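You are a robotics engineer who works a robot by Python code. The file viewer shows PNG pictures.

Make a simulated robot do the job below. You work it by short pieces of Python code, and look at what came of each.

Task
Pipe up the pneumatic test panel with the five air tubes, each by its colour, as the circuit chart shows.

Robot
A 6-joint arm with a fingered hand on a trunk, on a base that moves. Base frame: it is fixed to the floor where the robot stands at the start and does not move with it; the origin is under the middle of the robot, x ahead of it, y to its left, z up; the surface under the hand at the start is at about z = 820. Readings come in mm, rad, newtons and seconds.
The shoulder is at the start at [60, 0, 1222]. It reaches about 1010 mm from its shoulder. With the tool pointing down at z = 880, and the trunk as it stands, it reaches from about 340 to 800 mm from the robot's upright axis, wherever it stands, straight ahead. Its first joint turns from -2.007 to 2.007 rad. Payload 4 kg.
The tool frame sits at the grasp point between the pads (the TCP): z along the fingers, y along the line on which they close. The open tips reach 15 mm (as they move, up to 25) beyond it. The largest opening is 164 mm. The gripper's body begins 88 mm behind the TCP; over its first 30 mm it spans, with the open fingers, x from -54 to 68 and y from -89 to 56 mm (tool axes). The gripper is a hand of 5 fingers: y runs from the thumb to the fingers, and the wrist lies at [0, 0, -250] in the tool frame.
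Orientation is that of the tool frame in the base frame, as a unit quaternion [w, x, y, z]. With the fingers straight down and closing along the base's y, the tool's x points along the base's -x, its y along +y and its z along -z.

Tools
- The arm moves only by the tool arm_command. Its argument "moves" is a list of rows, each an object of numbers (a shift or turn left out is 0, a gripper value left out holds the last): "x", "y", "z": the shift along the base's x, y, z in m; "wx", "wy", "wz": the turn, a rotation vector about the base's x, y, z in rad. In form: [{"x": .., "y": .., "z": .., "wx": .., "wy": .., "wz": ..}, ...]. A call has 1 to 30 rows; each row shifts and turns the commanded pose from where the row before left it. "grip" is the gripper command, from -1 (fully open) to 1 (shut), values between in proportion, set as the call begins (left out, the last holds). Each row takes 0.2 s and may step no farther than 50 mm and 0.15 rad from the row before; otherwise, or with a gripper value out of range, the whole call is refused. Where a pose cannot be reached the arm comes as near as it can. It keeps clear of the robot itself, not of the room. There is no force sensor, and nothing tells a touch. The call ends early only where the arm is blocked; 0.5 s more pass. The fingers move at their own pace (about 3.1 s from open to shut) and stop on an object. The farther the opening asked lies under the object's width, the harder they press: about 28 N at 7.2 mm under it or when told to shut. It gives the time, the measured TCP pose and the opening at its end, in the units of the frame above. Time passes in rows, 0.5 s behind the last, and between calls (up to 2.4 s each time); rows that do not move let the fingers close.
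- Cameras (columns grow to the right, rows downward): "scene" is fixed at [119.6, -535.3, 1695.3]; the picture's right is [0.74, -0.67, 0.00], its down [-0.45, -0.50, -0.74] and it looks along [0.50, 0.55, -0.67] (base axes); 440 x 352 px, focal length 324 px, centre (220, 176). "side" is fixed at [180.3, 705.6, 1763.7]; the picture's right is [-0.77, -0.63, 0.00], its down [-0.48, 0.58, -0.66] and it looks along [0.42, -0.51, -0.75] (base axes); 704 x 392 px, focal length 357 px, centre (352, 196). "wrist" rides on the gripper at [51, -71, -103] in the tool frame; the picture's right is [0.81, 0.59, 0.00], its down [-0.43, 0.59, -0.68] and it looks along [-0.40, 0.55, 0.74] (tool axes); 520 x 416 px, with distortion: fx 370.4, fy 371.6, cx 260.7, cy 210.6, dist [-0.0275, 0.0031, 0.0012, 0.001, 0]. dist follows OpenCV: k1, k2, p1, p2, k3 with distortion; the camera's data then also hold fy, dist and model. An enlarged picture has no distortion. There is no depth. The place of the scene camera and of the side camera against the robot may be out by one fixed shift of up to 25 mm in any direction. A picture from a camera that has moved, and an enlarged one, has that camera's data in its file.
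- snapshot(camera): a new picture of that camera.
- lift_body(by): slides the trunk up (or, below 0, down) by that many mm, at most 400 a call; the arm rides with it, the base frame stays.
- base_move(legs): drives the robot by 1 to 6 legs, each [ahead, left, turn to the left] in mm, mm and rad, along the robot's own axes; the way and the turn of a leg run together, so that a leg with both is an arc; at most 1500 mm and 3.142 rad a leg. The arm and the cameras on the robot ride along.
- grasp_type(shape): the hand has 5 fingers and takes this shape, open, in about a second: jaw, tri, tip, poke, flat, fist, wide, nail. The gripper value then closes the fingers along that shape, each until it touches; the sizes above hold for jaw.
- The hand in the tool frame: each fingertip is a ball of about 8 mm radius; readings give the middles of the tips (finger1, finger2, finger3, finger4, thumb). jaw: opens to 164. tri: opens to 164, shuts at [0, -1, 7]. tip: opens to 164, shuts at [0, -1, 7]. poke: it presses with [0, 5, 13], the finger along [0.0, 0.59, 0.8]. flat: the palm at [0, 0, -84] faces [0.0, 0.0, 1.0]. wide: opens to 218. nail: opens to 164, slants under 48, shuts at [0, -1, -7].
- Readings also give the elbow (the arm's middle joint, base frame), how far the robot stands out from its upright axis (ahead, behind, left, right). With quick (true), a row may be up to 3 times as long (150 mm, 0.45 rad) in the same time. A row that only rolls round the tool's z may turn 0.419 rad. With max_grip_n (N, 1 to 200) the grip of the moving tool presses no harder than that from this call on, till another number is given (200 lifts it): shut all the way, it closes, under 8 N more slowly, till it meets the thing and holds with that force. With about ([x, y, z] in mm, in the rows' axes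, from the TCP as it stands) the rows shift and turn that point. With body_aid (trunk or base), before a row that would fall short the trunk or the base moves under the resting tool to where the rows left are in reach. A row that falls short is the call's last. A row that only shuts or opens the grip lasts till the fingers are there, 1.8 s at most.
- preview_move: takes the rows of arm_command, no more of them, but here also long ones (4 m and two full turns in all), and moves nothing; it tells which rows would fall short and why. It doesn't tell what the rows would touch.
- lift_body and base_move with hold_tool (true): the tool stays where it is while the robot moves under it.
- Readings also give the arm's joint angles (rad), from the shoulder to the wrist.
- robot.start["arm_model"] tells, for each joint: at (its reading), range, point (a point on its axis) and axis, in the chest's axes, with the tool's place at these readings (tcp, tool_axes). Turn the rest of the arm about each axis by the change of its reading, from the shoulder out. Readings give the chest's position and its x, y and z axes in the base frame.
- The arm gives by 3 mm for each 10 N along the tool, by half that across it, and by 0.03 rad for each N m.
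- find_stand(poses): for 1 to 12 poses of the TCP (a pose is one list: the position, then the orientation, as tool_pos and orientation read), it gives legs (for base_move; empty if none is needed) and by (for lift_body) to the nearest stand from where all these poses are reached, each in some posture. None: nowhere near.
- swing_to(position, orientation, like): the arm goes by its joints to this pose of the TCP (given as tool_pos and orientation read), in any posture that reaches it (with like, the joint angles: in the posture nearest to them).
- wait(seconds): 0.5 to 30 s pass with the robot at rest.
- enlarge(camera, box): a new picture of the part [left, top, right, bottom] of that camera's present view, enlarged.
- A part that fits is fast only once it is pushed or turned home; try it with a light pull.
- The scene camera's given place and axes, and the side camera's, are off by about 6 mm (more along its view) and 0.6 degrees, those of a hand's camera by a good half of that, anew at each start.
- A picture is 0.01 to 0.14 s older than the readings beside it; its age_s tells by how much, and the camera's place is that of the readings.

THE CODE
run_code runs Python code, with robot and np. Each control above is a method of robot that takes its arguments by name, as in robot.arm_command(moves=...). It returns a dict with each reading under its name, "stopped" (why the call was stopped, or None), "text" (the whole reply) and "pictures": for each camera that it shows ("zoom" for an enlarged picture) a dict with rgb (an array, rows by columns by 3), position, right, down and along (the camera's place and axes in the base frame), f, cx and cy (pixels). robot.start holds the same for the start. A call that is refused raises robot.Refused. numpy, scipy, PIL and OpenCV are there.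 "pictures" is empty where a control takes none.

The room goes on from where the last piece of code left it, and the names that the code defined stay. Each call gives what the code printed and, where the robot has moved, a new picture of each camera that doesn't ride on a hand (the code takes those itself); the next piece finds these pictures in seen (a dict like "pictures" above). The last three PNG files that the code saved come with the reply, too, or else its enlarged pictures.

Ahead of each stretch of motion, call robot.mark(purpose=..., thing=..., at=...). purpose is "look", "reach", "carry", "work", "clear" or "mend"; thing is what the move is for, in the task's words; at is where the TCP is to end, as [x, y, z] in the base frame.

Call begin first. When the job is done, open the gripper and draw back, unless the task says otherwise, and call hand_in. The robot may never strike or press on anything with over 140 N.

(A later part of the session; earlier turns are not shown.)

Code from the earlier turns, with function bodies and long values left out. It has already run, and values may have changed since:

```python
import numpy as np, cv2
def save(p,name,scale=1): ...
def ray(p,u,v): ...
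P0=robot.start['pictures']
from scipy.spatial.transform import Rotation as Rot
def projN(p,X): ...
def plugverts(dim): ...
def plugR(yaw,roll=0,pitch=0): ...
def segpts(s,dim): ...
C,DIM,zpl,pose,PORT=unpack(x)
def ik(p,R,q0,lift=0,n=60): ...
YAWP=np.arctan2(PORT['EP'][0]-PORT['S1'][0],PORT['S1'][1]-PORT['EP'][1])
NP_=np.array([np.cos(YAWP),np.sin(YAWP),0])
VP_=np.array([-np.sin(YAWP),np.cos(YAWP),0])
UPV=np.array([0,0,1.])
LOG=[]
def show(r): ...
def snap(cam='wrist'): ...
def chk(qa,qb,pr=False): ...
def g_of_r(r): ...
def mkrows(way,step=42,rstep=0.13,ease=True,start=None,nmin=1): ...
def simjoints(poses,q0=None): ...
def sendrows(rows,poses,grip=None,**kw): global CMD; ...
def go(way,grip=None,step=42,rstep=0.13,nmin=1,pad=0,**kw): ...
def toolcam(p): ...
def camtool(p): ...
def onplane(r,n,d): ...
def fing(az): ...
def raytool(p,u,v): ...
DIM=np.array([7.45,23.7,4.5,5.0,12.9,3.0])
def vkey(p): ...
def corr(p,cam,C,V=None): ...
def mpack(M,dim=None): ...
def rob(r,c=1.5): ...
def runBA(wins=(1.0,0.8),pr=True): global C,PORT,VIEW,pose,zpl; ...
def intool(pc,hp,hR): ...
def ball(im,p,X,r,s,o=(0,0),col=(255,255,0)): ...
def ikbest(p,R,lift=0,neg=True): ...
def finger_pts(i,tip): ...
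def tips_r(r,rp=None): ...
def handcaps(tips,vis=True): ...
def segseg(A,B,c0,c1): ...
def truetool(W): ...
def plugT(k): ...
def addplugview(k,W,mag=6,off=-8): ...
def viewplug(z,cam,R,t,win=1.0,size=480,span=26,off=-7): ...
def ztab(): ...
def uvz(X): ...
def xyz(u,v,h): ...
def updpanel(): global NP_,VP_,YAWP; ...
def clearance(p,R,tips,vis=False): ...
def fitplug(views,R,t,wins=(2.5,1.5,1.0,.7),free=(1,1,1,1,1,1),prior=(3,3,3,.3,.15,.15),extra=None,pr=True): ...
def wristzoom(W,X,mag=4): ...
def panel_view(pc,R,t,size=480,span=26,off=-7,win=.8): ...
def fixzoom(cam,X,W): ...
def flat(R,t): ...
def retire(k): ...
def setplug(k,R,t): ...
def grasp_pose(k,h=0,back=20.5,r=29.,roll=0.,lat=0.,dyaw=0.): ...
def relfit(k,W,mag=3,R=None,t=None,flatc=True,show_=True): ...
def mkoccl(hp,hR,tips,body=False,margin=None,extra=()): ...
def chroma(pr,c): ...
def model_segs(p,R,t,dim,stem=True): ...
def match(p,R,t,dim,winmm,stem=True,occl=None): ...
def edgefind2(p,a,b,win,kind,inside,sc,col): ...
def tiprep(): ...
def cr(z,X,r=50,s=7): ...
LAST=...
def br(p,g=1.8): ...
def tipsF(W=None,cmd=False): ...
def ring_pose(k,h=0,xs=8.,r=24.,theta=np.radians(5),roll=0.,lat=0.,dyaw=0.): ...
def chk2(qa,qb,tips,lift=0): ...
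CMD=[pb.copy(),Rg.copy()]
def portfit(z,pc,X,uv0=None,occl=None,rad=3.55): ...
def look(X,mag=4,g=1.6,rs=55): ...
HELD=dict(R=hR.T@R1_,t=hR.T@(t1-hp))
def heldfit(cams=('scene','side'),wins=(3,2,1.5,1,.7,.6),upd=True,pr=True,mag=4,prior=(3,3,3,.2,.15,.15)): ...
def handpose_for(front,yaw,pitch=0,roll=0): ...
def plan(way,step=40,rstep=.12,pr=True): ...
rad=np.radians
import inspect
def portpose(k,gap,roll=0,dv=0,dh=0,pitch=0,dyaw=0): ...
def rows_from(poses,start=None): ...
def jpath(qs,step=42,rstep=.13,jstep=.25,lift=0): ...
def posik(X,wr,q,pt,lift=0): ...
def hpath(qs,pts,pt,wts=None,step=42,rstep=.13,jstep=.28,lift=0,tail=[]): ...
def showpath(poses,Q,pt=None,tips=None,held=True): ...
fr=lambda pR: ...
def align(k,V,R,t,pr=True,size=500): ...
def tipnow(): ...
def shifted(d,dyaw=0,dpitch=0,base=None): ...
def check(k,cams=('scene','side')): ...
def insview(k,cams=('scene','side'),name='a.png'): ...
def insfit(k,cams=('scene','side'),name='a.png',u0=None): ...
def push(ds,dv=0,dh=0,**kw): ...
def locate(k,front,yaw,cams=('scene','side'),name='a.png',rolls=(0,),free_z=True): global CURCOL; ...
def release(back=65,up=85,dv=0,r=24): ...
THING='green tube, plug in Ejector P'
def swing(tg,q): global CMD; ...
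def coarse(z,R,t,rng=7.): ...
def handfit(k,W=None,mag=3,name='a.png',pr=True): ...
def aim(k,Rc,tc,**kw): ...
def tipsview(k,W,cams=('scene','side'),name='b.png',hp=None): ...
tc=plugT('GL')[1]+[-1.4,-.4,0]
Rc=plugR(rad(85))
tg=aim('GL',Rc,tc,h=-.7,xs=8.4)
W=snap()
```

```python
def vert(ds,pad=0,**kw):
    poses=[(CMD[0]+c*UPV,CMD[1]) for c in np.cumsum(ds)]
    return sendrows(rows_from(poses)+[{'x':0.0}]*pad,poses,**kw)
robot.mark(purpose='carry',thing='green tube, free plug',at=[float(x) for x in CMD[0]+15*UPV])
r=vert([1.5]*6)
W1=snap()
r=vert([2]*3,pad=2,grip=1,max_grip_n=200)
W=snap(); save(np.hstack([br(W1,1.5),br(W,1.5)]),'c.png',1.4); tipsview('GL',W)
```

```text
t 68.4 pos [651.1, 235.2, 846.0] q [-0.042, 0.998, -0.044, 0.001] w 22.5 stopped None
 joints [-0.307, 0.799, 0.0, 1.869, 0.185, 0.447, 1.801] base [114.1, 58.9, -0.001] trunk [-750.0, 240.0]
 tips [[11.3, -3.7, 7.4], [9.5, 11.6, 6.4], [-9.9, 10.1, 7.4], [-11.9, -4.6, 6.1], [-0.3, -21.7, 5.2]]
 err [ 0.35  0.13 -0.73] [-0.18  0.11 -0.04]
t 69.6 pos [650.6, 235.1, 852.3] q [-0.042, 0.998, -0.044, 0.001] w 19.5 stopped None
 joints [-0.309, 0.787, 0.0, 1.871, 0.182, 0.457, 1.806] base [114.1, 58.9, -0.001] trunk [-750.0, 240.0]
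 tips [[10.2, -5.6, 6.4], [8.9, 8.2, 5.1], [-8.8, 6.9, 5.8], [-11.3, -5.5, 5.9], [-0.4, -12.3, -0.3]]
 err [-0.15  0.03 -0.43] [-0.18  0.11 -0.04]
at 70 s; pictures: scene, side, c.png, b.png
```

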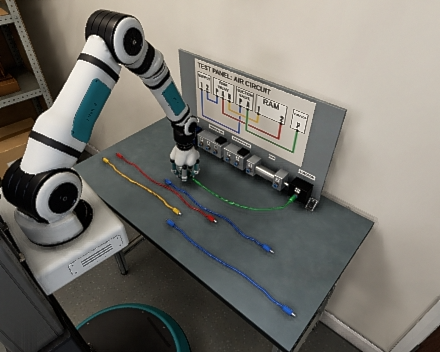

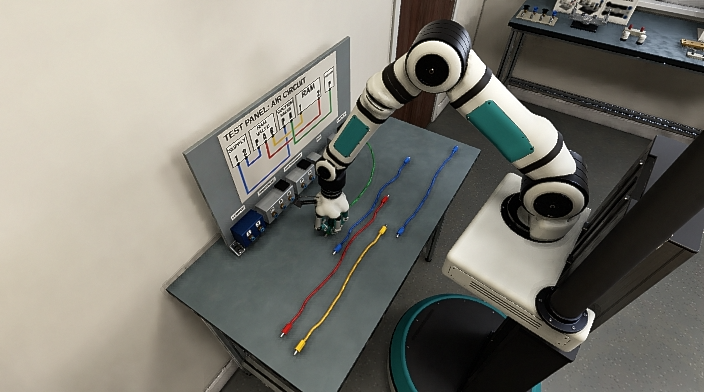

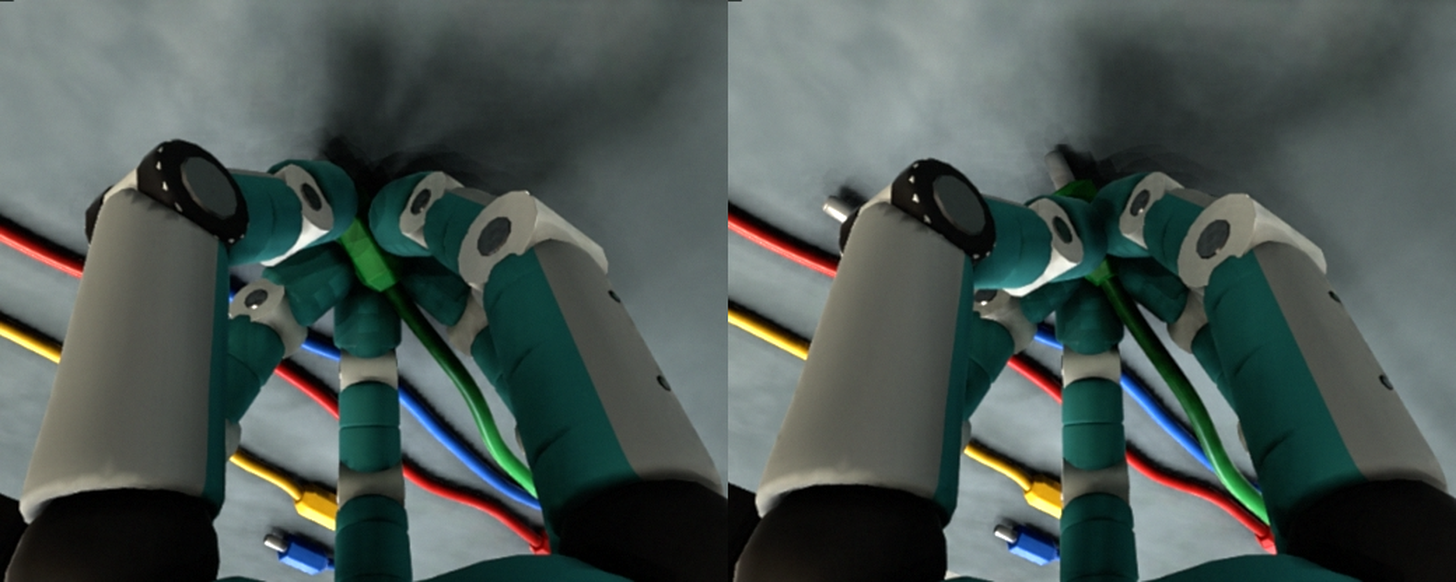

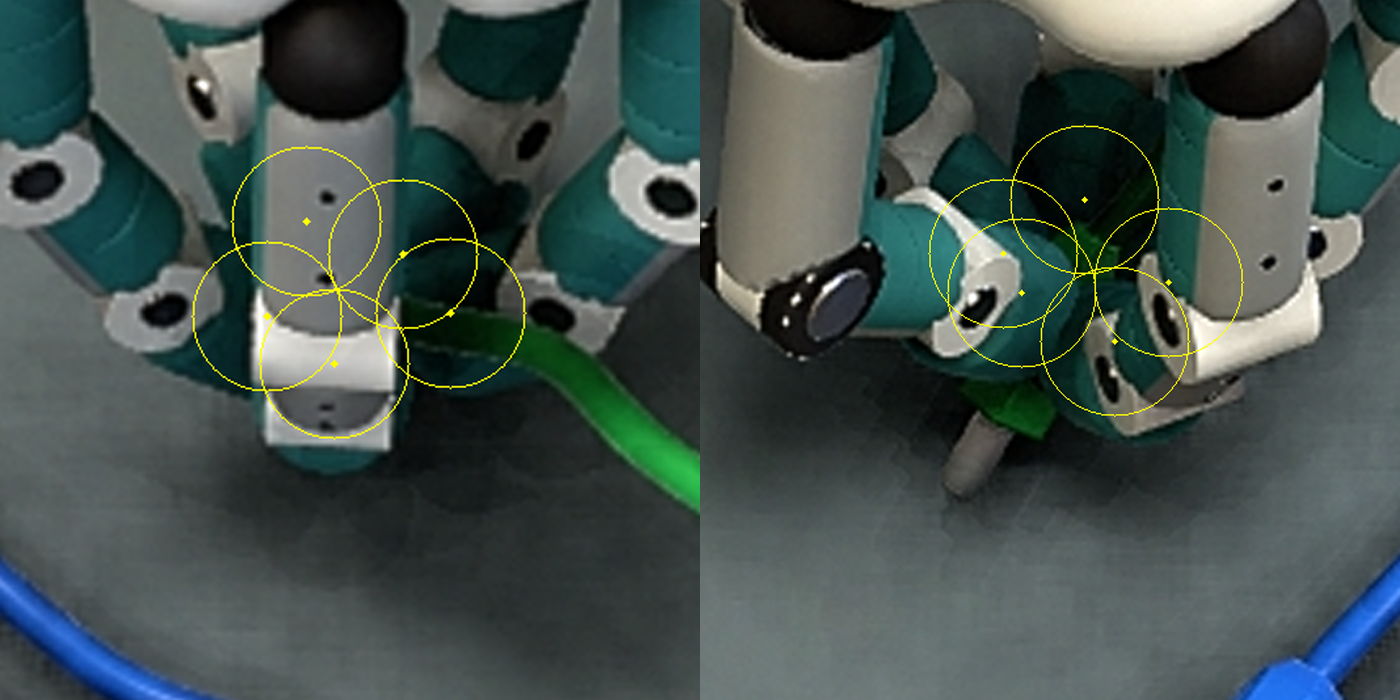

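```python
HELD0=dict(R=HELD['R'].copy(),t=HELD['t'].copy())
def held_from(theta,front):
    a=np.array([0,-np.cos(theta),np.sin(theta)]); y=np.array([-1.,0,0]); return dict(R=np.array([a,y,np.cross(a,y)]).T,t=np.array(front,float))
HELD.update(held_from(rad(42),[-1,-16,22]))
W,V,R2,t2=heldfit(wins=(3,2.5,2,1.5,1,.7,.6)); print('tip height',uvz(t2+12.9*R2[:,0]))
sv=dict(HELD); HELD.update(HELD0)
for k in('UA','UP','R1'):
  for ro in(-20,-15,-10,10,15,20):
    p,R=portpose(k,-12.9,roll=rad(ro)); p2,R2_=portpose(k,40,roll=rad(ro)); print(k,ro,ikbest(p,R,neg=True)[4:],ikbest(p,R,neg=False)[4:],ikbest(p2,R2_,neg=False)[4:],clearance(p,R,LAST['fingertips']),clearance(p,R,tips_r(24)))
HELD.update(sv)
```

```text
fit cost 5.7 n [11, 0, 11] shift [-0.9  -0.75  2.21] [2.16 3.96 0.09]
in hand: front [ -0.29 -16.09  20.5 ] axis [-0.   -0.7   0.72] theta_rel 46.0 tip moved [ 0.67  0.53 -0.86]
tip height [-152.12  415.93    6.19]
UA -20 [ 0.48 -0.67  2.54] [-2.66  0.67 -0.6 ] [-2.7   0.77 -0.53] (10.8, 2, 35.1) (3.4, 14, 24.0)
UA -15 [ 0.36 -0.64  2.68] [-2.78  0.64 -0.46] [-2.81  0.74 -0.4 ] (10.8, 2, 36.3) (3.8, 14, 25.5)
UA -10 [ 0.23 -0.61  2.83] [-2.92  0.61 -0.31] [-2.94  0.72 -0.27] (10.9, 2, 37.6) (4.1, 14, 27.1)
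UA 10 [-0.35 -0.63 -2.8 ] [2.8  0.63 0.34] [2.83 0.73 0.29] (11.1, 2, 36.1) (4.0, 14, 26.7)
UA 15 [-0.47 -0.66 -2.66] [2.67 0.66 0.49] [2.71 0.76 0.42] (11.1, 2, 34.5) (3.7, 14, 24.9)
UA 20 [-0.58 -0.69 -2.52] [2.56 0.69 0.62] [2.6  0.79 0.54] (11.1, 2, 33.1) (3.3, 14, 23.3)
UP -20 [ 0.61 -0.67  2.49] [-2.53  0.67 -0.65] [-2.57  0.77 -0.56] (10.8, 2, 35.1) (3.4, 14, 24.0)
UP -15 [ 0.49 -0.64  2.63] [-2.65  0.64 -0.51] [-2.68  0.74 -0.44] (10.9, 2, 36.3) (3.8, 14, 25.5)
UP -10 [ 0.36 -0.61  2.79] [-2.78  0.61 -0.35] [-2.8   0.72 -0.3 ] (10.9, 2, 37.6) (4.1, 14, 27.1)
UP 10 [-0.21 -0.62 -2.85] [2.93 0.62 0.3 ] [2.96 0.73 0.26] (11.1, 2, 36.1) (4.1, 14, 26.7)
UP 15 [-0.34 -0.65 -2.7 ] [2.8  0.65 0.44] [2.84 0.76 0.39] (11.2, 2, 34.5) (3.8, 14, 24.9)
UP 20 [-0.46 -0.69 -2.56] [2.69 0.69 0.58] [2.73 0.79 0.51] (11.2, 2, 33.1) (3.4, 14, 23.3)
R1 -20 [ 0.3  -0.66  2.59] [-2.84  0.66 -0.55] [-2.88  0.77 -0.5 ] (10.8, 2, 35.1) (3.4, 14, 24.0)
R1 -15 [ 0.18 -0.63  2.74] [-2.96  0.63 -0.4 ] [-3.    0.74 -0.37] (10.8, 2, 36.3) (3.8, 14, 25.5)
R1 -10 [ 0.04 -0.6   2.9 ] [-3.1   0.6  -0.25] [-3.12  0.72 -0.24] (10.9, 2, 37.6) (4.1, 14, 27.1)
R1 10 [-0.53 -0.62 -2.73] [2.61 0.62 0.41] [2.64 0.72 0.33] (11.1, 2, 36.1) (4.1, 14, 26.7)
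R1 15 [-0.66 -0.66 -2.58] [2.48 0.66 0.56] [2.52 0.75 0.47] (11.1, 2, 34.6) (3.8, 14, 24.9)
R1 20 [-0.77 -0.69 -2.45] [2.37 0.69 0.69] [2.41 0.78 0.59] (11.2, 2, 33.1) (3.4, 14, 23.3)
at 70 s; pictures: a.png
```

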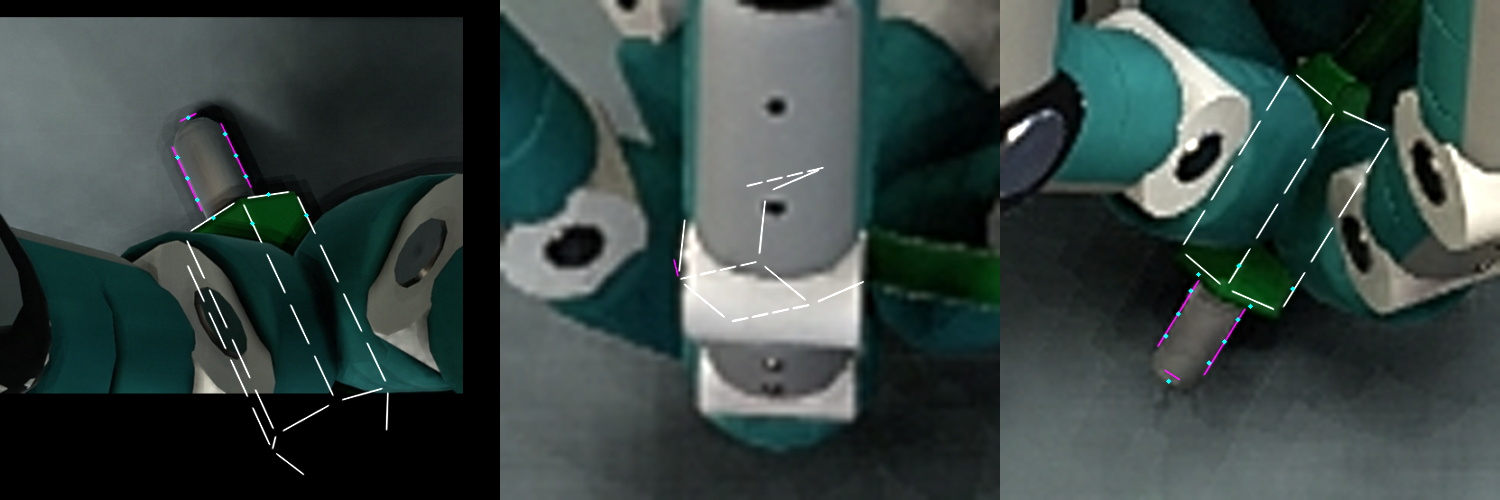

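```python
FC={c:corr(P0[c],c,C) for c in('scene','side')}
def vis(k,roll,gap=5):
    p,R=portpose(k,gap,roll=roll); oc=mkoccl(p,R,LAST['fingertips'],body=True); Rp,tp=R@HELD['R'],p+R@HELD['t']; out=[]
    for c in('scene','side'):
        z=FC[c]; S=model_segs(z,Rp,tp,DIM,True); ok=[s for s in S if not oc(z,segpts(s,DIM)@Rp.T+tp)]
        out.append((sum(s[0]!='b' for s in ok),sum(s[0]=='b' for s in ok)))
    return out
for k in('UA','UP','R1','R2','VB','VA','VP','S2','S1'):
    print(k,[(ro,vis(k,rad(ro))) for ro in(-20,-12,0,12,20)])
```

```text
UA [(-20, [(1, 0), (6, 1)]), (-12, [(0, 0), (7, 1)]), (0, [(4, 0), (7, 2)]), (12, [(5, 0), (7, 0)]), (20, [(0, 0), (7, 0)])]
UP [(-20, [(1, 0), (5, 1)]), (-12, [(0, 0), (7, 1)]), (0, [(3, 0), (7, 2)]), (12, [(6, 0), (7, 0)]), (20, [(0, 0), (7, 0)])]
R1 [(-20, [(0, 0), (7, 1)]), (-12, [(0, 0), (7, 2)]), (0, [(4, 0), (7, 2)]), (12, [(3, 0), (7, 0)]), (20, [(0, 0), (7, 0)])]
R2 [(-20, [(0, 0), (7, 2)]), (-12, [(0, 0), (7, 2)]), (0, [(0, 0), (7, 2)]), (12, [(0, 0), (7, 2)]), (20, [(0, 0), (7, 2)])]
VB [(-20, [(1, 0), (3, 0)]), (-12, [(1, 0), (6, 1)]), (0, [(1, 0), (7, 2)]), (12, [(7, 0), (6, 0)]), (20, [(3, 1), (6, 0)])]
VA [(-20, [(2, 0), (2, 0)]), (-12, [(1, 0), (6, 1)]), (0, [(1, 0), (7, 1)]), (12, [(7, 0), (6, 1)]), (20, [(5, 1), (5, 0)])]
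VP [(-20, [(3, 0), (0, 0)]), (-12, [(3, 0), (5, 1)]), (0, [(1, 0), (7, 1)]), (12, [(7, 0), (6, 1)]), (20, [(6, 1), (5, 0)])]
S2 [(-20, [(4, 0), (0, 0)]), (-12, [(3, 0), (3, 0)]), (0, [(1, 0), (7, 1)]), (12, [(6, 0), (7, 1)]), (20, [(7, 1), (4, 0)])]
S1 [(-20, [(5, 0), (0, 0)]), (-12, [(4, 0), (1, 0)]), (0, [(2, 0), (7, 1)]), (12, [(6, 1), (7, 1)]), (20, [(7, 1), (4, 0)])]
at 70 s; pictures: none, as the robot has not moved
```

```python
def showcart(poses):
    Q,m=simjoints(poses); showpath(poses,Q[:,:7]); print('margins',m,'ikerr',Q[:,7].max())
ROLL=rad(14)
way=[(CMD[0]+[0,-3,22],CMD[1]),handpose_for(xyz(-130,365,66),rad(60),rad(14),rad(4)),handpose_for(xyz(-75,285,60),rad(20),rad(1),rad(13)),portpose('UA',14,roll=ROLL)]
rows,poses=mkrows(way,36,.12); showcart(poses)
print(robot.preview_move(moves=rows)['text'][:200])
```

```text
[-153.  405.   32.] [85. 41.] [0.18 0.48 1.81] (107.0, 0, 36.4)
[-152.  400.   44.] [81. 37.] [0.33 0.45 1.69] (110.8, 0, 46.7)
[-149.  395.   51.] [76. 32.] [0.54 0.43 1.53] (113.0, 0, 51.6)
[-145.  388.   57.] [72. 27.] [0.77 0.42 1.35] (115.4, 0, 55.1)
[-140.  381.   61.] [68. 23.] [1.01 0.43 1.16] (115.7, 0, 57.1)
[-135.  373.   64.] [64. 18.] [1.22 0.47 0.99] (114.0, 0, 57.8)
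[-129.  364.   66.] [59. 14.] [1.41 0.51 0.86] (113.4, 0, 57.6)
[-124.  353.   67.] [53. 11.] [1.58 0.51 0.77] (111.8, 1, 56.8)
[-117.  340.   66.] [47.  9.] [1.74 0.53 0.68] (109.2, 1, 55.2)
[-110.  326.   65.] [41.  7.] [1.89 0.55 0.62] (106.5, 1, 52.3)
[-102.  313.   64.] [35.  5.] [2.03 0.58 0.57] (101.3, 1, 48.9)
[-93. 300.  62.] [29.  3.] [2.17 0.61 0.53] (95.4, 1, 45.4)
[-81. 289.  61.] [23.  2.] [2.3  0.64 0.51] (87.1, 2, 41.9)
[-66. 281.  59.] [17.  1.] [2.45 0.65 0.5 ] (73.6, 2, 38.8)
[-41. 272.  56.] [10.  0.] [2.61 0.63 0.48] (49.7, 2, 35.7)
[-27. 268.  55.] [7. 0.] [2.69 0.61 0.47] (36.4, 2, 34.0)
margins [1.65 0.99 0.41 0.17 0.76 1.19] ikerr 8.372145121785966e-06
every row is in reach
fingertips at the last pose, as now bent (base frame): [[778.0, 116.0, 873.0], [767.0, 119.0, 866.0], [766.0, 136.0, 870.0], [775.0, 137.0, 879.0], [777.0, 124.0, 885.0]]
at 70 s; pictures: scene, side
```

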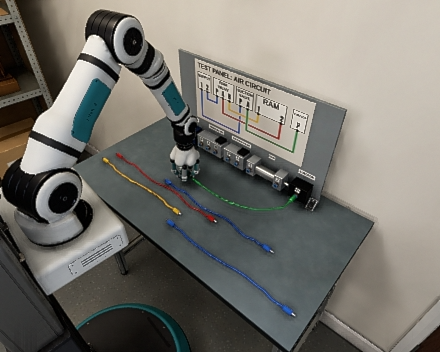

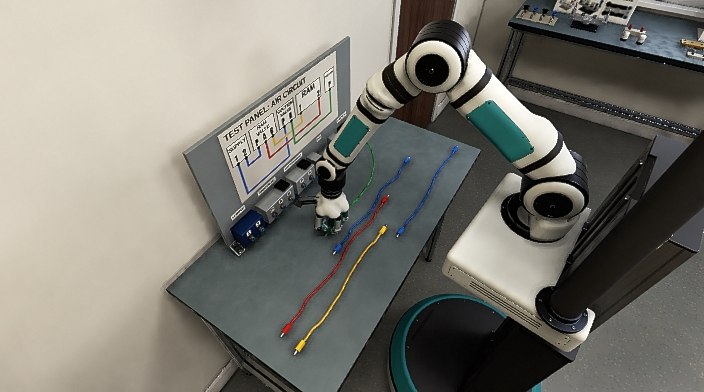

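```python
way[-1]=portpose('UA',12,roll=ROLL); rows,poses=mkrows(way,36,.12)
robot.mark(purpose='carry',thing='green tube, plug for Suction valve A',at=[float(x) for x in way[-1][0]])
r=sendrows(rows,poses)
W,V,R2,t2,d=check('UA'); save(W,'c.png',2)
```

```text
t 73.5 pos [770.1, 126.9, 876.9] q [-0.363, 0.651, -0.643, 0.175] w 16.7 stopped None
 joints [-0.007, 0.836, 0.0, 2.063, 2.702, 0.607, 0.468] base [114.1, 58.9, -0.001] trunk [-750.0, 240.0]
 tips [[9.8, -7.1, 8.1], [8.9, 6.8, 4.8], [-8.8, 6.9, 5.8], [-10.7, -5.4, 7.2], [0.4, -10.3, 0.8]]
 err [-0.11  1.14  0.22] [-0.17 -0.06 -0.02]
fit cost 7.0 n [10, 4, 8] shift [ 0.63 -0.2   0.14] [-3.76  5.62  1.17]
in hand: front [ -0.4  -15.52  21.82] axis [-0.02 -0.62  0.78] theta_rel 51.5 tip moved [-0.38  1.52  2.16]
 view sc 9.8 edges 10 stem 7 rim 32 scale 0.97 port off model [-1.23  1.95  0.59] plug shift [ 0.09  0.13 -0.2 ]
 view sc 1.7 edges 7 stem 6 rim 40 scale 0.93 port off model [ 0.01  0.01 -0.  ] plug shift [-0.07 -0.02 -0.02]
hole - tip (u,v,h): [10.85 -1.17  3.96] model only [12.42 -2.55  2.51] sd [0.21 0.19 0.27] dyaw 2.6 pitch 5.2
at 73 s; pictures: scene, side, a.png, b.png, c.png
```

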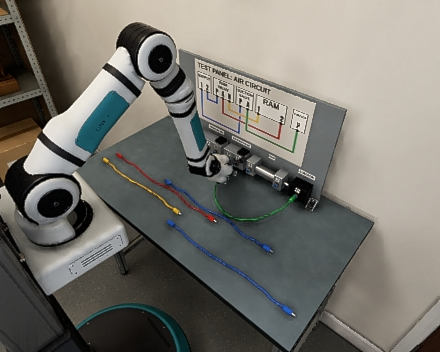

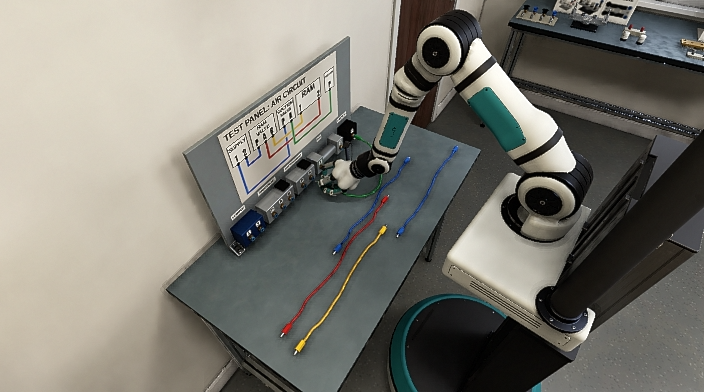

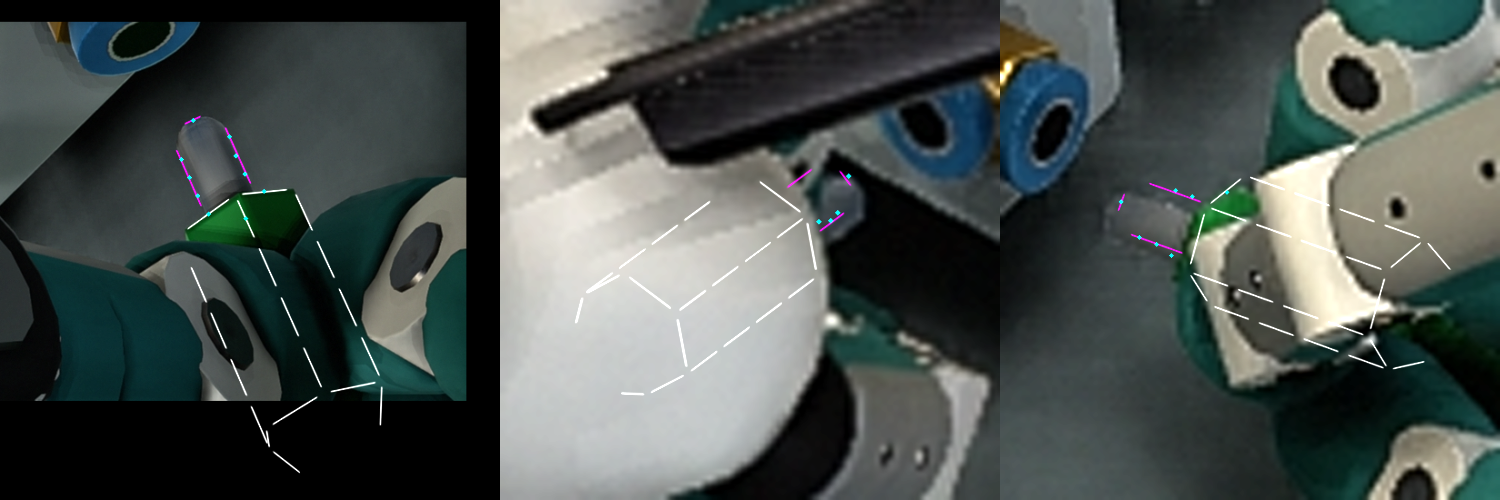

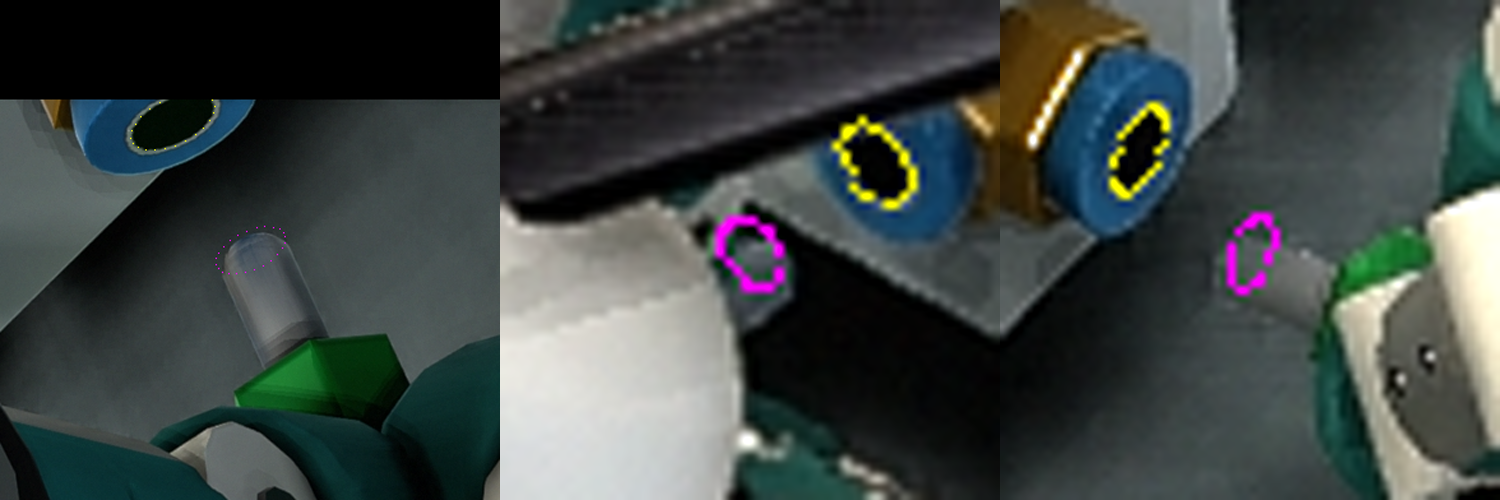

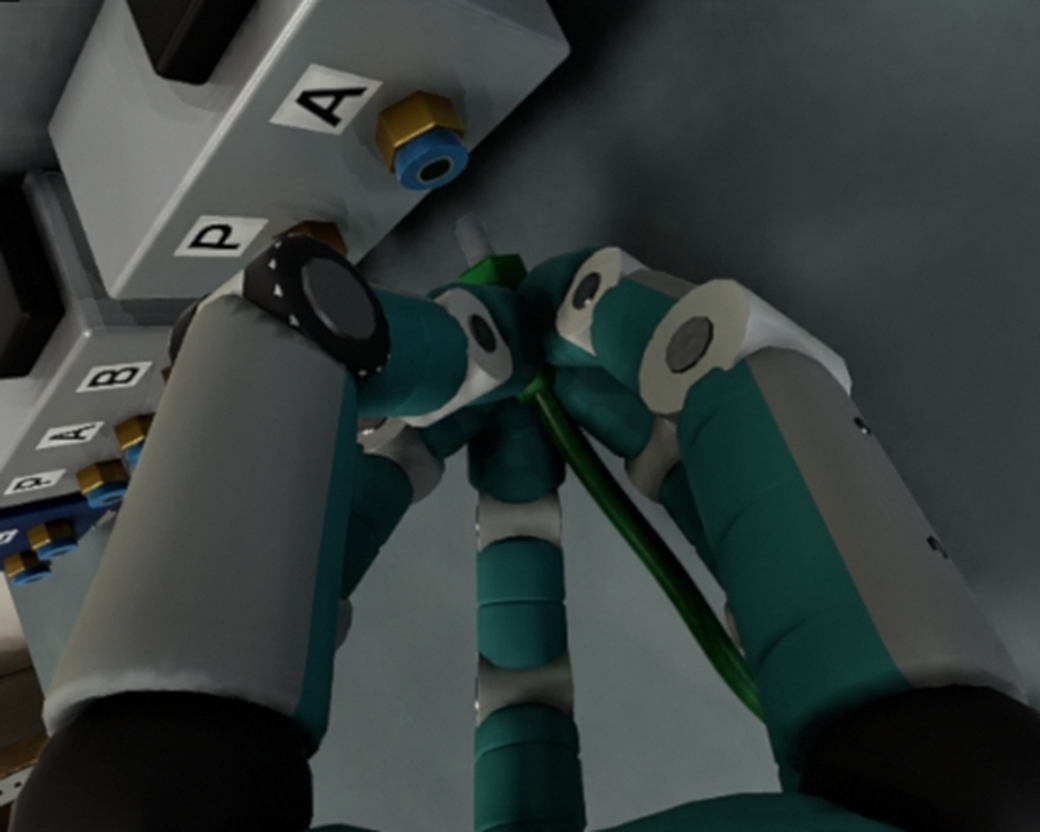

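```python
def enh(z,X,span=16,size=700,R=None,t=None,grid=True,lo=2,hi=80):
    sc=z['f']/np.linalg.norm(X-z['position']); u,v=projN(z,X); r=span*sc; k=size/(2*r)
    M=np.array([[k,0,-(u-r-.5)*k-.5],[0,k,-(v-r-.5)*k-.5]]); im=cv2.warpAffine(z['rgb'],M,(size,size),flags=cv2.INTER_CUBIC).astype(np.float32)
    c=im[size//3:2*size//3,size//3:2*size//3]; a,b=np.percentile(c,lo),np.percentile(c,hi); im=np.clip((im-a)/(b-a+1e-6)*190+15,0,255).astype(np.uint8)
    f=lambda P:((projN(z,P)-[u-r,v-r])*k)
    if R is not None:
        a=np.linspace(0,2*np.pi,16,endpoint=False); Cc=np.c_[np.zeros(16),np.cos(a),np.sin(a)]
        P=np.vstack([Cc*3,Cc*3+[DIM[4]-1,0,0],Cc*2.2+[DIM[4],0,0]]); h=cv2.convexHull(f(P@R.T+t).astype(np.int32)); cv2.polylines(im,[h],True,(255,0,255),1)
        Vx=f(plugverts(DIM)@R.T+t).astype(np.int32); cv2.polylines(im,[Vx[:6]],True,(255,255,0),1)
        for i in range(6): cv2.line(im,tuple(map(int,Vx[i])),tuple(map(int,Vx[i]+(Vx[i+6]-Vx[i])*.25)),(255,255,0),1)
    return im,(lambda x,y:np.array([x/k+u-r,y/k+v-r]))
X=t2+8*R2[:,0]
E=[enh(z,X,size=500) for z in V]; E2=[enh(z,X,size=500,R=R2,t=t2) for z in V]
save(np.vstack([np.hstack([e[0] for e in E]),np.hstack([e[0] for e in E2])]),'a.png')
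```

```text
at 73 s; pictures: a.png
```

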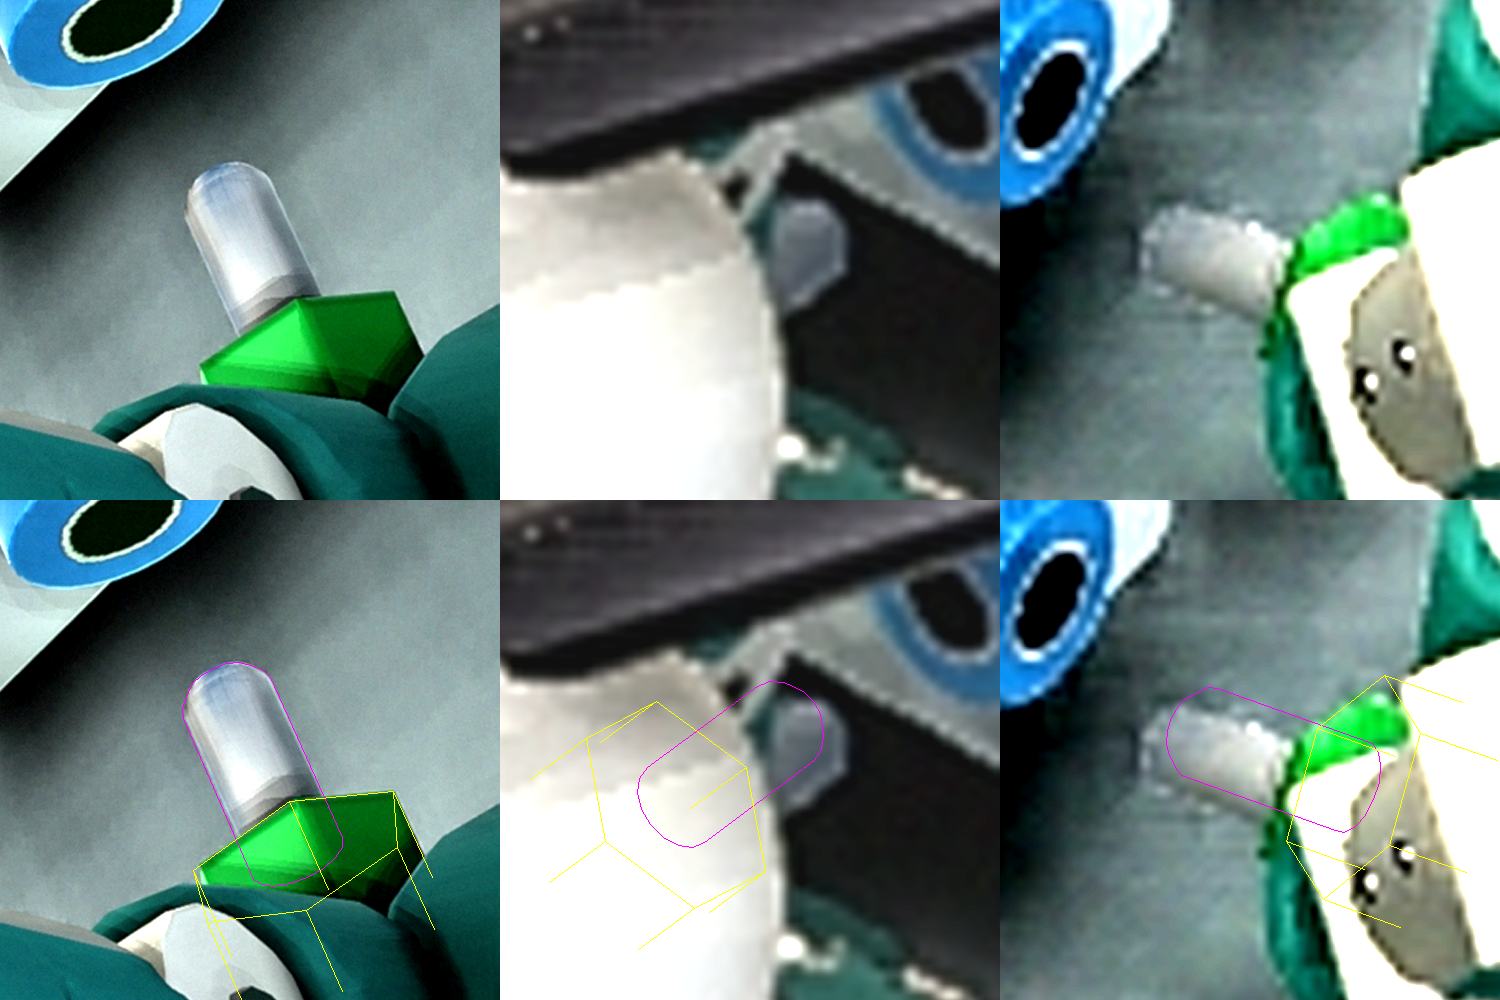

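```python
src=inspect.getsource(edgefind2).replace("m[i]>1.0","m[i]>(1.0 if kind not in('stem','tip') else .45)"); exec(src)
def tie(z,k):
    c,s,n=portfit(z,z,PORT[k],occl=z.get('occl')); z=dict(z); z['tied']=None
    if c is not None and n>=14:
        o,d=ray(z,*c); e=PORT[k]-o; sh=e-(e@d)*d
        if np.linalg.norm(sh)<(4.5 if z['f']/np.linalg.norm(e)>4 else .7): z['position']=z['position']+sh; z['tied']=(sh,s,n)
    return z
def escore(V,R,t):
    S=[]
    for z in V:
        sc=z['f']/np.linalg.norm(t-z['position']); s=0
        for m in match(z,R,t,DIM,.6):
            P=projN(z,segpts(m[0],DIM)@R.T+t).mean(0); s+=np.sqrt(min(m[3],6))*np.exp(-.5*(((P-m[1])@m[2])/sc/.3)**2)
        S.append(s)
    return np.array(S)
def measure(k,V=None,W=None,deps=(-2,0,2,4),pits=(0,),upd=True,cams=('scene','side'),span=18):
    if V is None:
        W=snap(); hp,hR=camtool(W); X=hR@(HELD['t']+9*HELD['R'][:,0])+hp; X=(2*X+PORT[k])/3
        V=[wristzoom(W,X,3.3)]+[fixzoom(c,X,W) for c in cams]
    V=[tie(z,k) for z in V]; hp,hR=camtool(W); sh=V[0]['tied'][0] if V[0]['tied'] else np.zeros(3); hp=hp+sh
    R0,t0=hR@HELD['R'],hR@HELD['t']+hp
    R0,t0=fitplug(V[:1],R0,t0,wins=(2.5,2,1.5,1,.7,.6),prior=(2,2,2,.2,.06,.06),pr=False)
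    o=V[0]['position']; tip0=t0+DIM[4]*R0[:,0]; dr=(tip0-o)/np.linalg.norm(tip0-o); best=[]
    for dep in deps:
        for pi_ in pits:
            R=Rot.from_rotvec(rad(pi_)*VP_).as_matrix()@R0; t=tip0+dep*dr-DIM[4]*R[:,0]
            R,t=fitplug(V,R,t,wins=(1.2,.9,.7,.6),prior=(2,2,2,.2,.1,.1),pr=False); s=escore(V,R,t); best.append((s.sum(),s,R,t))
            e=Rot.from_matrix(R).as_euler('ZYX',degrees=True); print('  start',dep,pi_,'score',s.round(1),'d',(PORT[k]-t-DIM[4]*R[:,0])@np.array([NP_,VP_,UPV]).T,'yaw,pitch',round(e[0]-np.degrees(YAWP),1),round(e[1],1))
    _,s,R,t=max(best,key=lambda b:b[0]); d=PORT[k]-t-DIM[4]*R[:,0]; e=Rot.from_matrix(R).as_euler('ZYX')
    print('tied',[z['tied'] and (z['tied'][0].round(1).tolist(),round(z['tied'][1],2),z['tied'][2]) for z in V])
    Rh,th=hR.T@R,hR.T@(t-hp); print('in hand',th,Rh[:,0],'theta',round(np.degrees(np.arcsin(Rh[2,0])),1))
    print('hole-tip (u,v,h)',d@np.array([NP_,VP_,UPV]).T,'dyaw',round(np.degrees(e[0]-YAWP),1),'pitch',round(np.degrees(e[1]),1))
    if upd: HELD.update(R=Rh,t=th)
    X=t+9*R[:,0]; save(np.vstack([np.hstack([enh(z,X,span,480,*a,hi=90)[0] for z in V]) for a in((),(R,t))]),'a.png')
    return dict(W=W,V=V,R=R,t=t,d=d,dyaw=e[0]-YAWP,pitch=e[1])
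M=measure('UA',pits=(0,5))
```

```text
start -2 0 score [25.3  9.1  8.9] d [11.17 -0.61  3.09] yaw,pitch 2.6 5.2
  start -2 5 score [25.3  9.2  8.8] d [11.2  -0.6   3.09] yaw,pitch 2.7 5.5
  start 0 0 score [26.   9.8 10. ] d [10.44 -1.55  4.32] yaw,pitch 2.4 4.3
  start 0 5 score [26.   9.9 10.1] d [10.48 -1.53  4.31] yaw,pitch 2.5 4.6
  start 2 0 score [26.2 11.6 16.8] d [ 9.9  -2.25  5.29] yaw,pitch 2.3 3.8
  start 2 5 score [26.2 11.8 16.9] d [ 9.93 -2.25  5.3 ] yaw,pitch 2.4 4.1
  start 4 0 score [26.2 12.2 10. ] d [ 9.64 -2.58  5.74] yaw,pitch 2.3 3.5
  start 4 5 score [23.9 12.  15.6] d [ 9.86 -2.35  5.6 ] yaw,pitch 2.6 6.1
tied [([1.4, -1.8, -0.6], np.float64(0.97), 40), ([-0.1, -0.1, -0.1], np.float64(0.92), 30), ([-0.0, -0.1, 0.1], np.float64(0.94), 40)]
in hand [ -1.43 -14.37  24.67] [-0.02 -0.64  0.77] theta 50.4
hole-tip (u,v,h) [ 9.93 -2.25  5.3 ] dyaw 2.4 pitch 4.1
at 73 s; pictures: a.png
```

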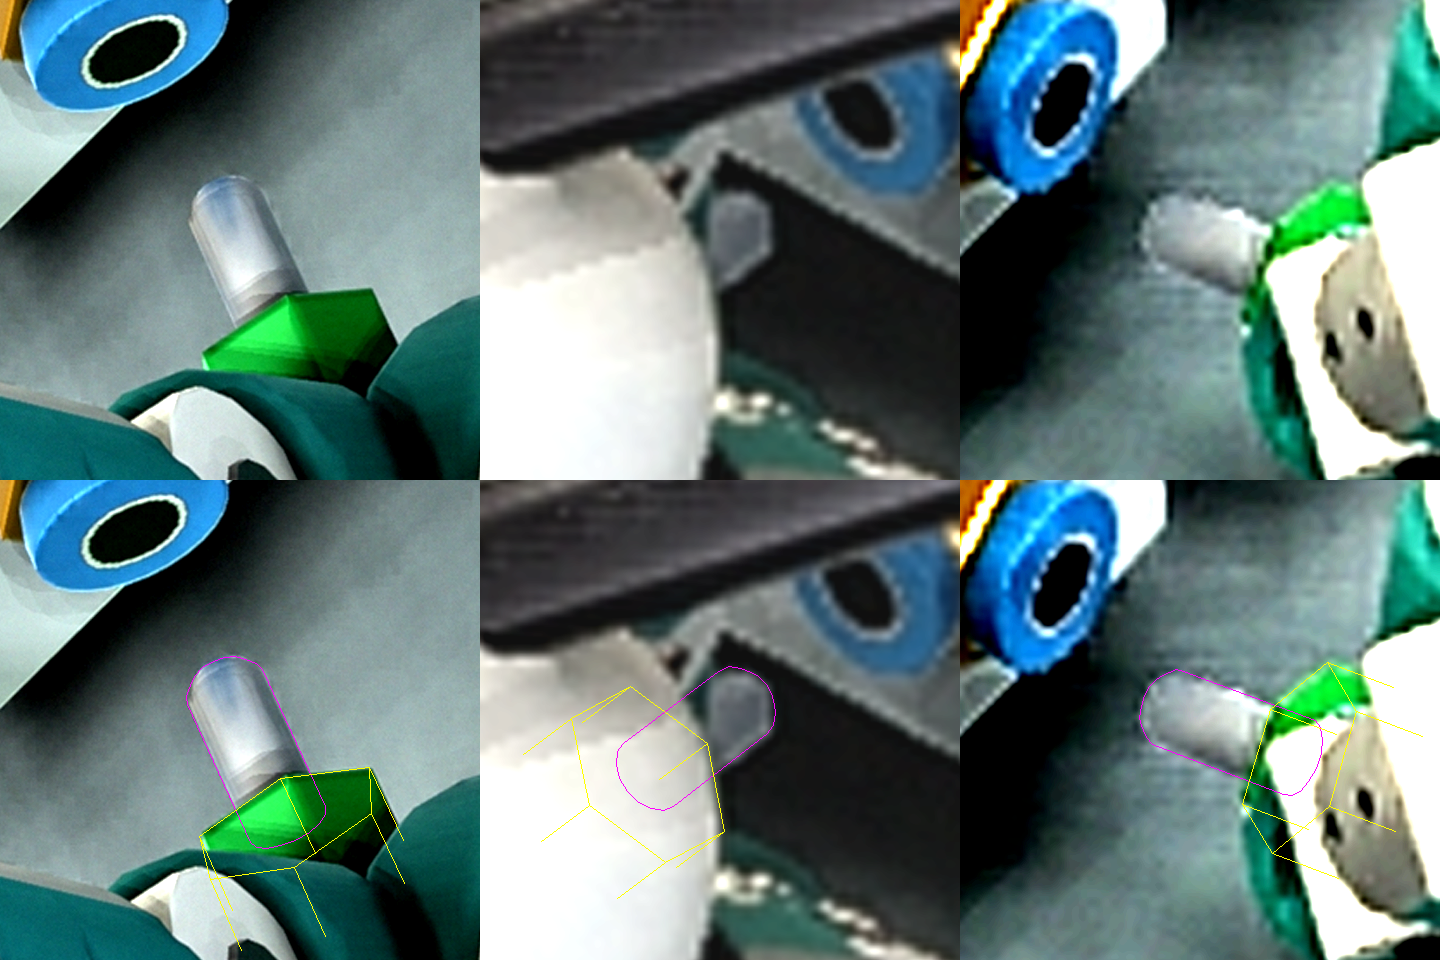

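```python
def tomouth(k,M,gap=2.0,f=1.0,droll=0):
    tg=shifted(M['d']-gap*NP_,-f*M['dyaw'],-f*M['pitch'])
    if droll:
        c=tg[0]+tg[1]@(HELD['t']+DIM[4]*HELD['R'][:,0]); D=Rot.from_rotvec(droll*NP_).as_matrix(); tg=(c+D@(tg[0]-c),D@tg[1])
    q,e=ik(*tg,LAST['joint angles']); q2,e=ik(tg[0]+22*NP_,tg[1],q); q3,e=ik(tg[0]-50*NP_+85*UPV,tg[1],q)
    print('joints',q[4:],'home',q2[4:],'retreat',q3[4:],'clear home',clearance(tg[0]+(gap+12.9)*NP_,tg[1],LAST['fingertips']),clearance(tg[0]+(gap+12.9)*NP_,tg[1],tips_r(24)))
    return tg
tg=tomouth('UA',M,droll=rad(1))
q,e=ik(tg[0]-50*NP_+85*UPV,tg[1],LAST['joint angles'])
if abs(q[4])<2.84:
    robot.mark(purpose='carry',thing='green tube, plug for Suction valve A',at=[float(x) for x in tg[0]])
    r=go([tg],nmin=2); M=measure('UA',deps=(-1.5,0,1.5))
```

```text
joints [2.78 0.7  0.43] home [2.77 0.65 0.46] retreat [2.74 0.65 0.47] clear home (10.3, 2, 35.8) (4.9, 14, 25.0)
t 74.3 pos [777.0, 125.5, 878.4] q [0.388, -0.626, 0.648, -0.194] w 16.9 stopped None
 joints [-0.012, 0.86, 0.0, 2.066, 2.78, 0.695, 0.435] base [114.1, 58.9, -0.001] trunk [-750.0, 240.0]
 tips [[9.8, -7.1, 8.1], [8.9, 6.8, 4.8], [-8.8, 6.9, 5.8], [-10.7, -5.4, 7.2], [0.4, -10.3, 0.8]]
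 err [-0.64 -0.51 -0.66] [ 0.06  0.3  -0.12]
  start -1.5 0 score [24.5  2.   7.6] d [ 3.58  1.78 -0.9 ] yaw,pitch 0.0 1.0
  start 0 0 score [24.4  2.  10.8] d [ 3.33  1.55 -0.58] yaw,pitch -0.2 0.7
  start 1.5 0 score [24.1  2.4 18.6] d [2.09 0.19 1.24] yaw,pitch -0.6 0.1
tied [([0.2, -1.2, -0.9], np.float64(0.99), 37), None, ([0.0, -0.0, 0.0], np.float64(0.93), 40)]
in hand [ -2.22 -13.56  26.48] [-0.02 -0.64  0.77] theta 50.1
hole-tip (u,v,h) [2.09 0.19 1.24] dyaw -0.6 pitch 0.1
at 74 s; pictures: scene, side, a.png
```

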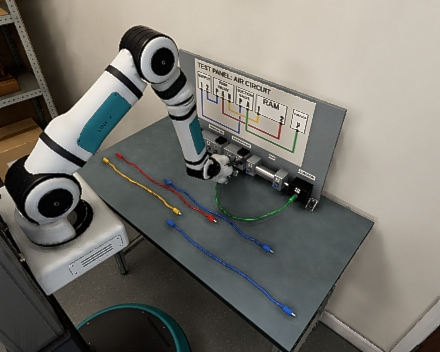

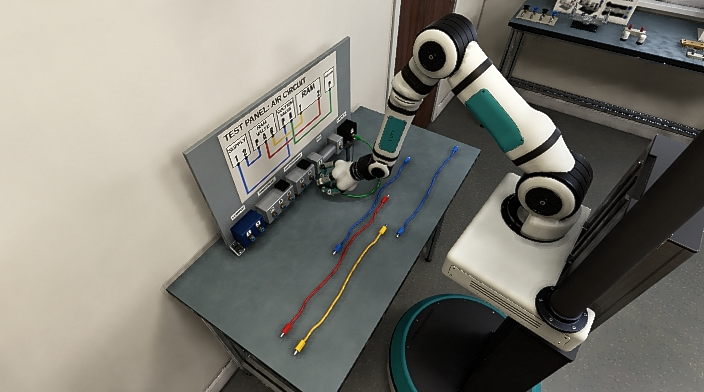

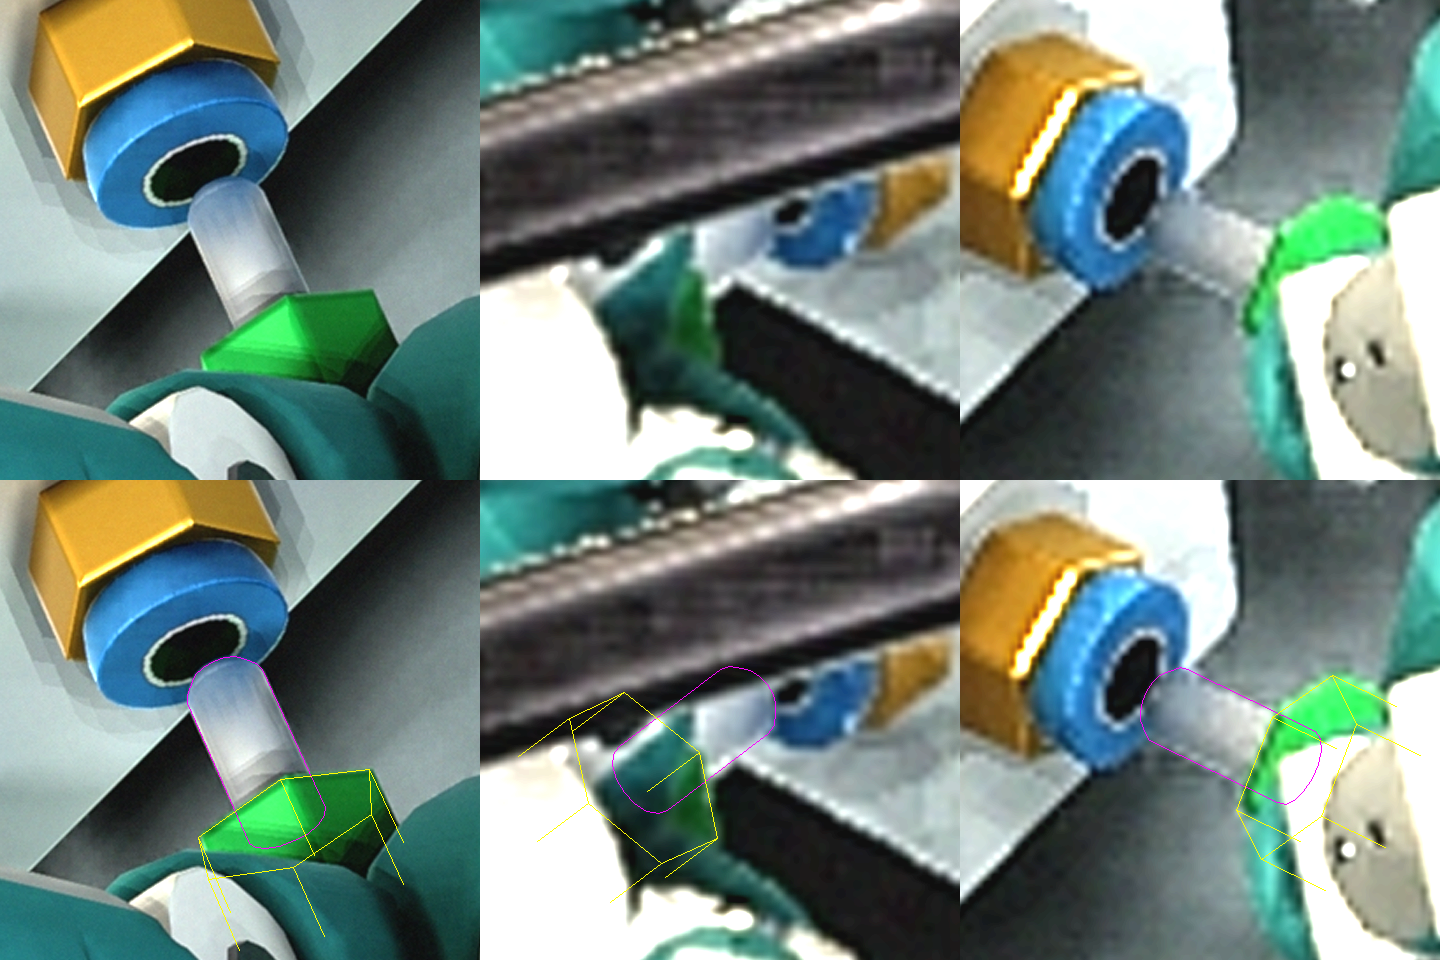

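```python
def enter(k,M,depth=6.5):
    global U0
    d=M['d']; g=d@NP_; lat=d-g*NP_; U0=CMD[0]@NP_+g+DIM[4]   # commanded u at which the sleeve just meets the collar
    poses=[shifted(lat+max(0,g-1.0)*NP_),shifted(d+1.2*NP_),shifted(d+(1.2+depth)/2*NP_),shifted(d+depth*NP_)]
    robot.mark(purpose='work',thing=THING,at=[float(x) for x in shifted(d+DIM[4]*NP_)[0]])
    return sendrows(rows_from(poses),poses)
def seat(k,name='b.png'):
    """gap between sleeve and collar from the wrist view, tied to the collar's look"""
    W,V=insview(k,name=name); hp,hR=camtool(W); R,t=hR@HELD['R'],hR@HELD['t']+hp; z=V[0]; z['stem']=False
    Rw,tw=fitplug([z],R,t,wins=(2,1.5,1,.7,.6),free=(1,1,1,0,0,0),prior=(2,.7,.7,1,1,1),pr=False)
    print(' in hand shift (plug axes)',R.T@(tw-t),'commanded past contact',round(CMD[0]@NP_-U0,1),'yield',round((CMD[0]-LAST['tool_pos'])@NP_,1))
    return W,V
THING='green tube, plug into Suction valve A'
r=enter('UA',M); W,V=seat('UA')
```

```text
t 75.6 pos [783.0, 126.8, 880.5] q [0.387, -0.627, 0.648, -0.193] w 16.9 stopped None
 joints [-0.014, 0.864, 0.0, 2.044, 2.77, 0.677, 0.447] base [114.1, 58.9, -0.001] trunk [-750.0, 240.0]
 tips [[9.8, -7.1, 8.1], [8.9, 6.8, 4.8], [-8.8, 6.9, 5.8], [-10.2, -4.7, 5.4], [-0.8, -10.7, 0.3]]
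 err [-3.14 -0.42  0.2 ] [ 0.02  0.46 -0.02]
 in hand shift (plug axes) [-0.07 -0.32 -0.13] commanded past contact -6.4 yield 3.2
at 76 s; pictures: scene, side, b.png
```

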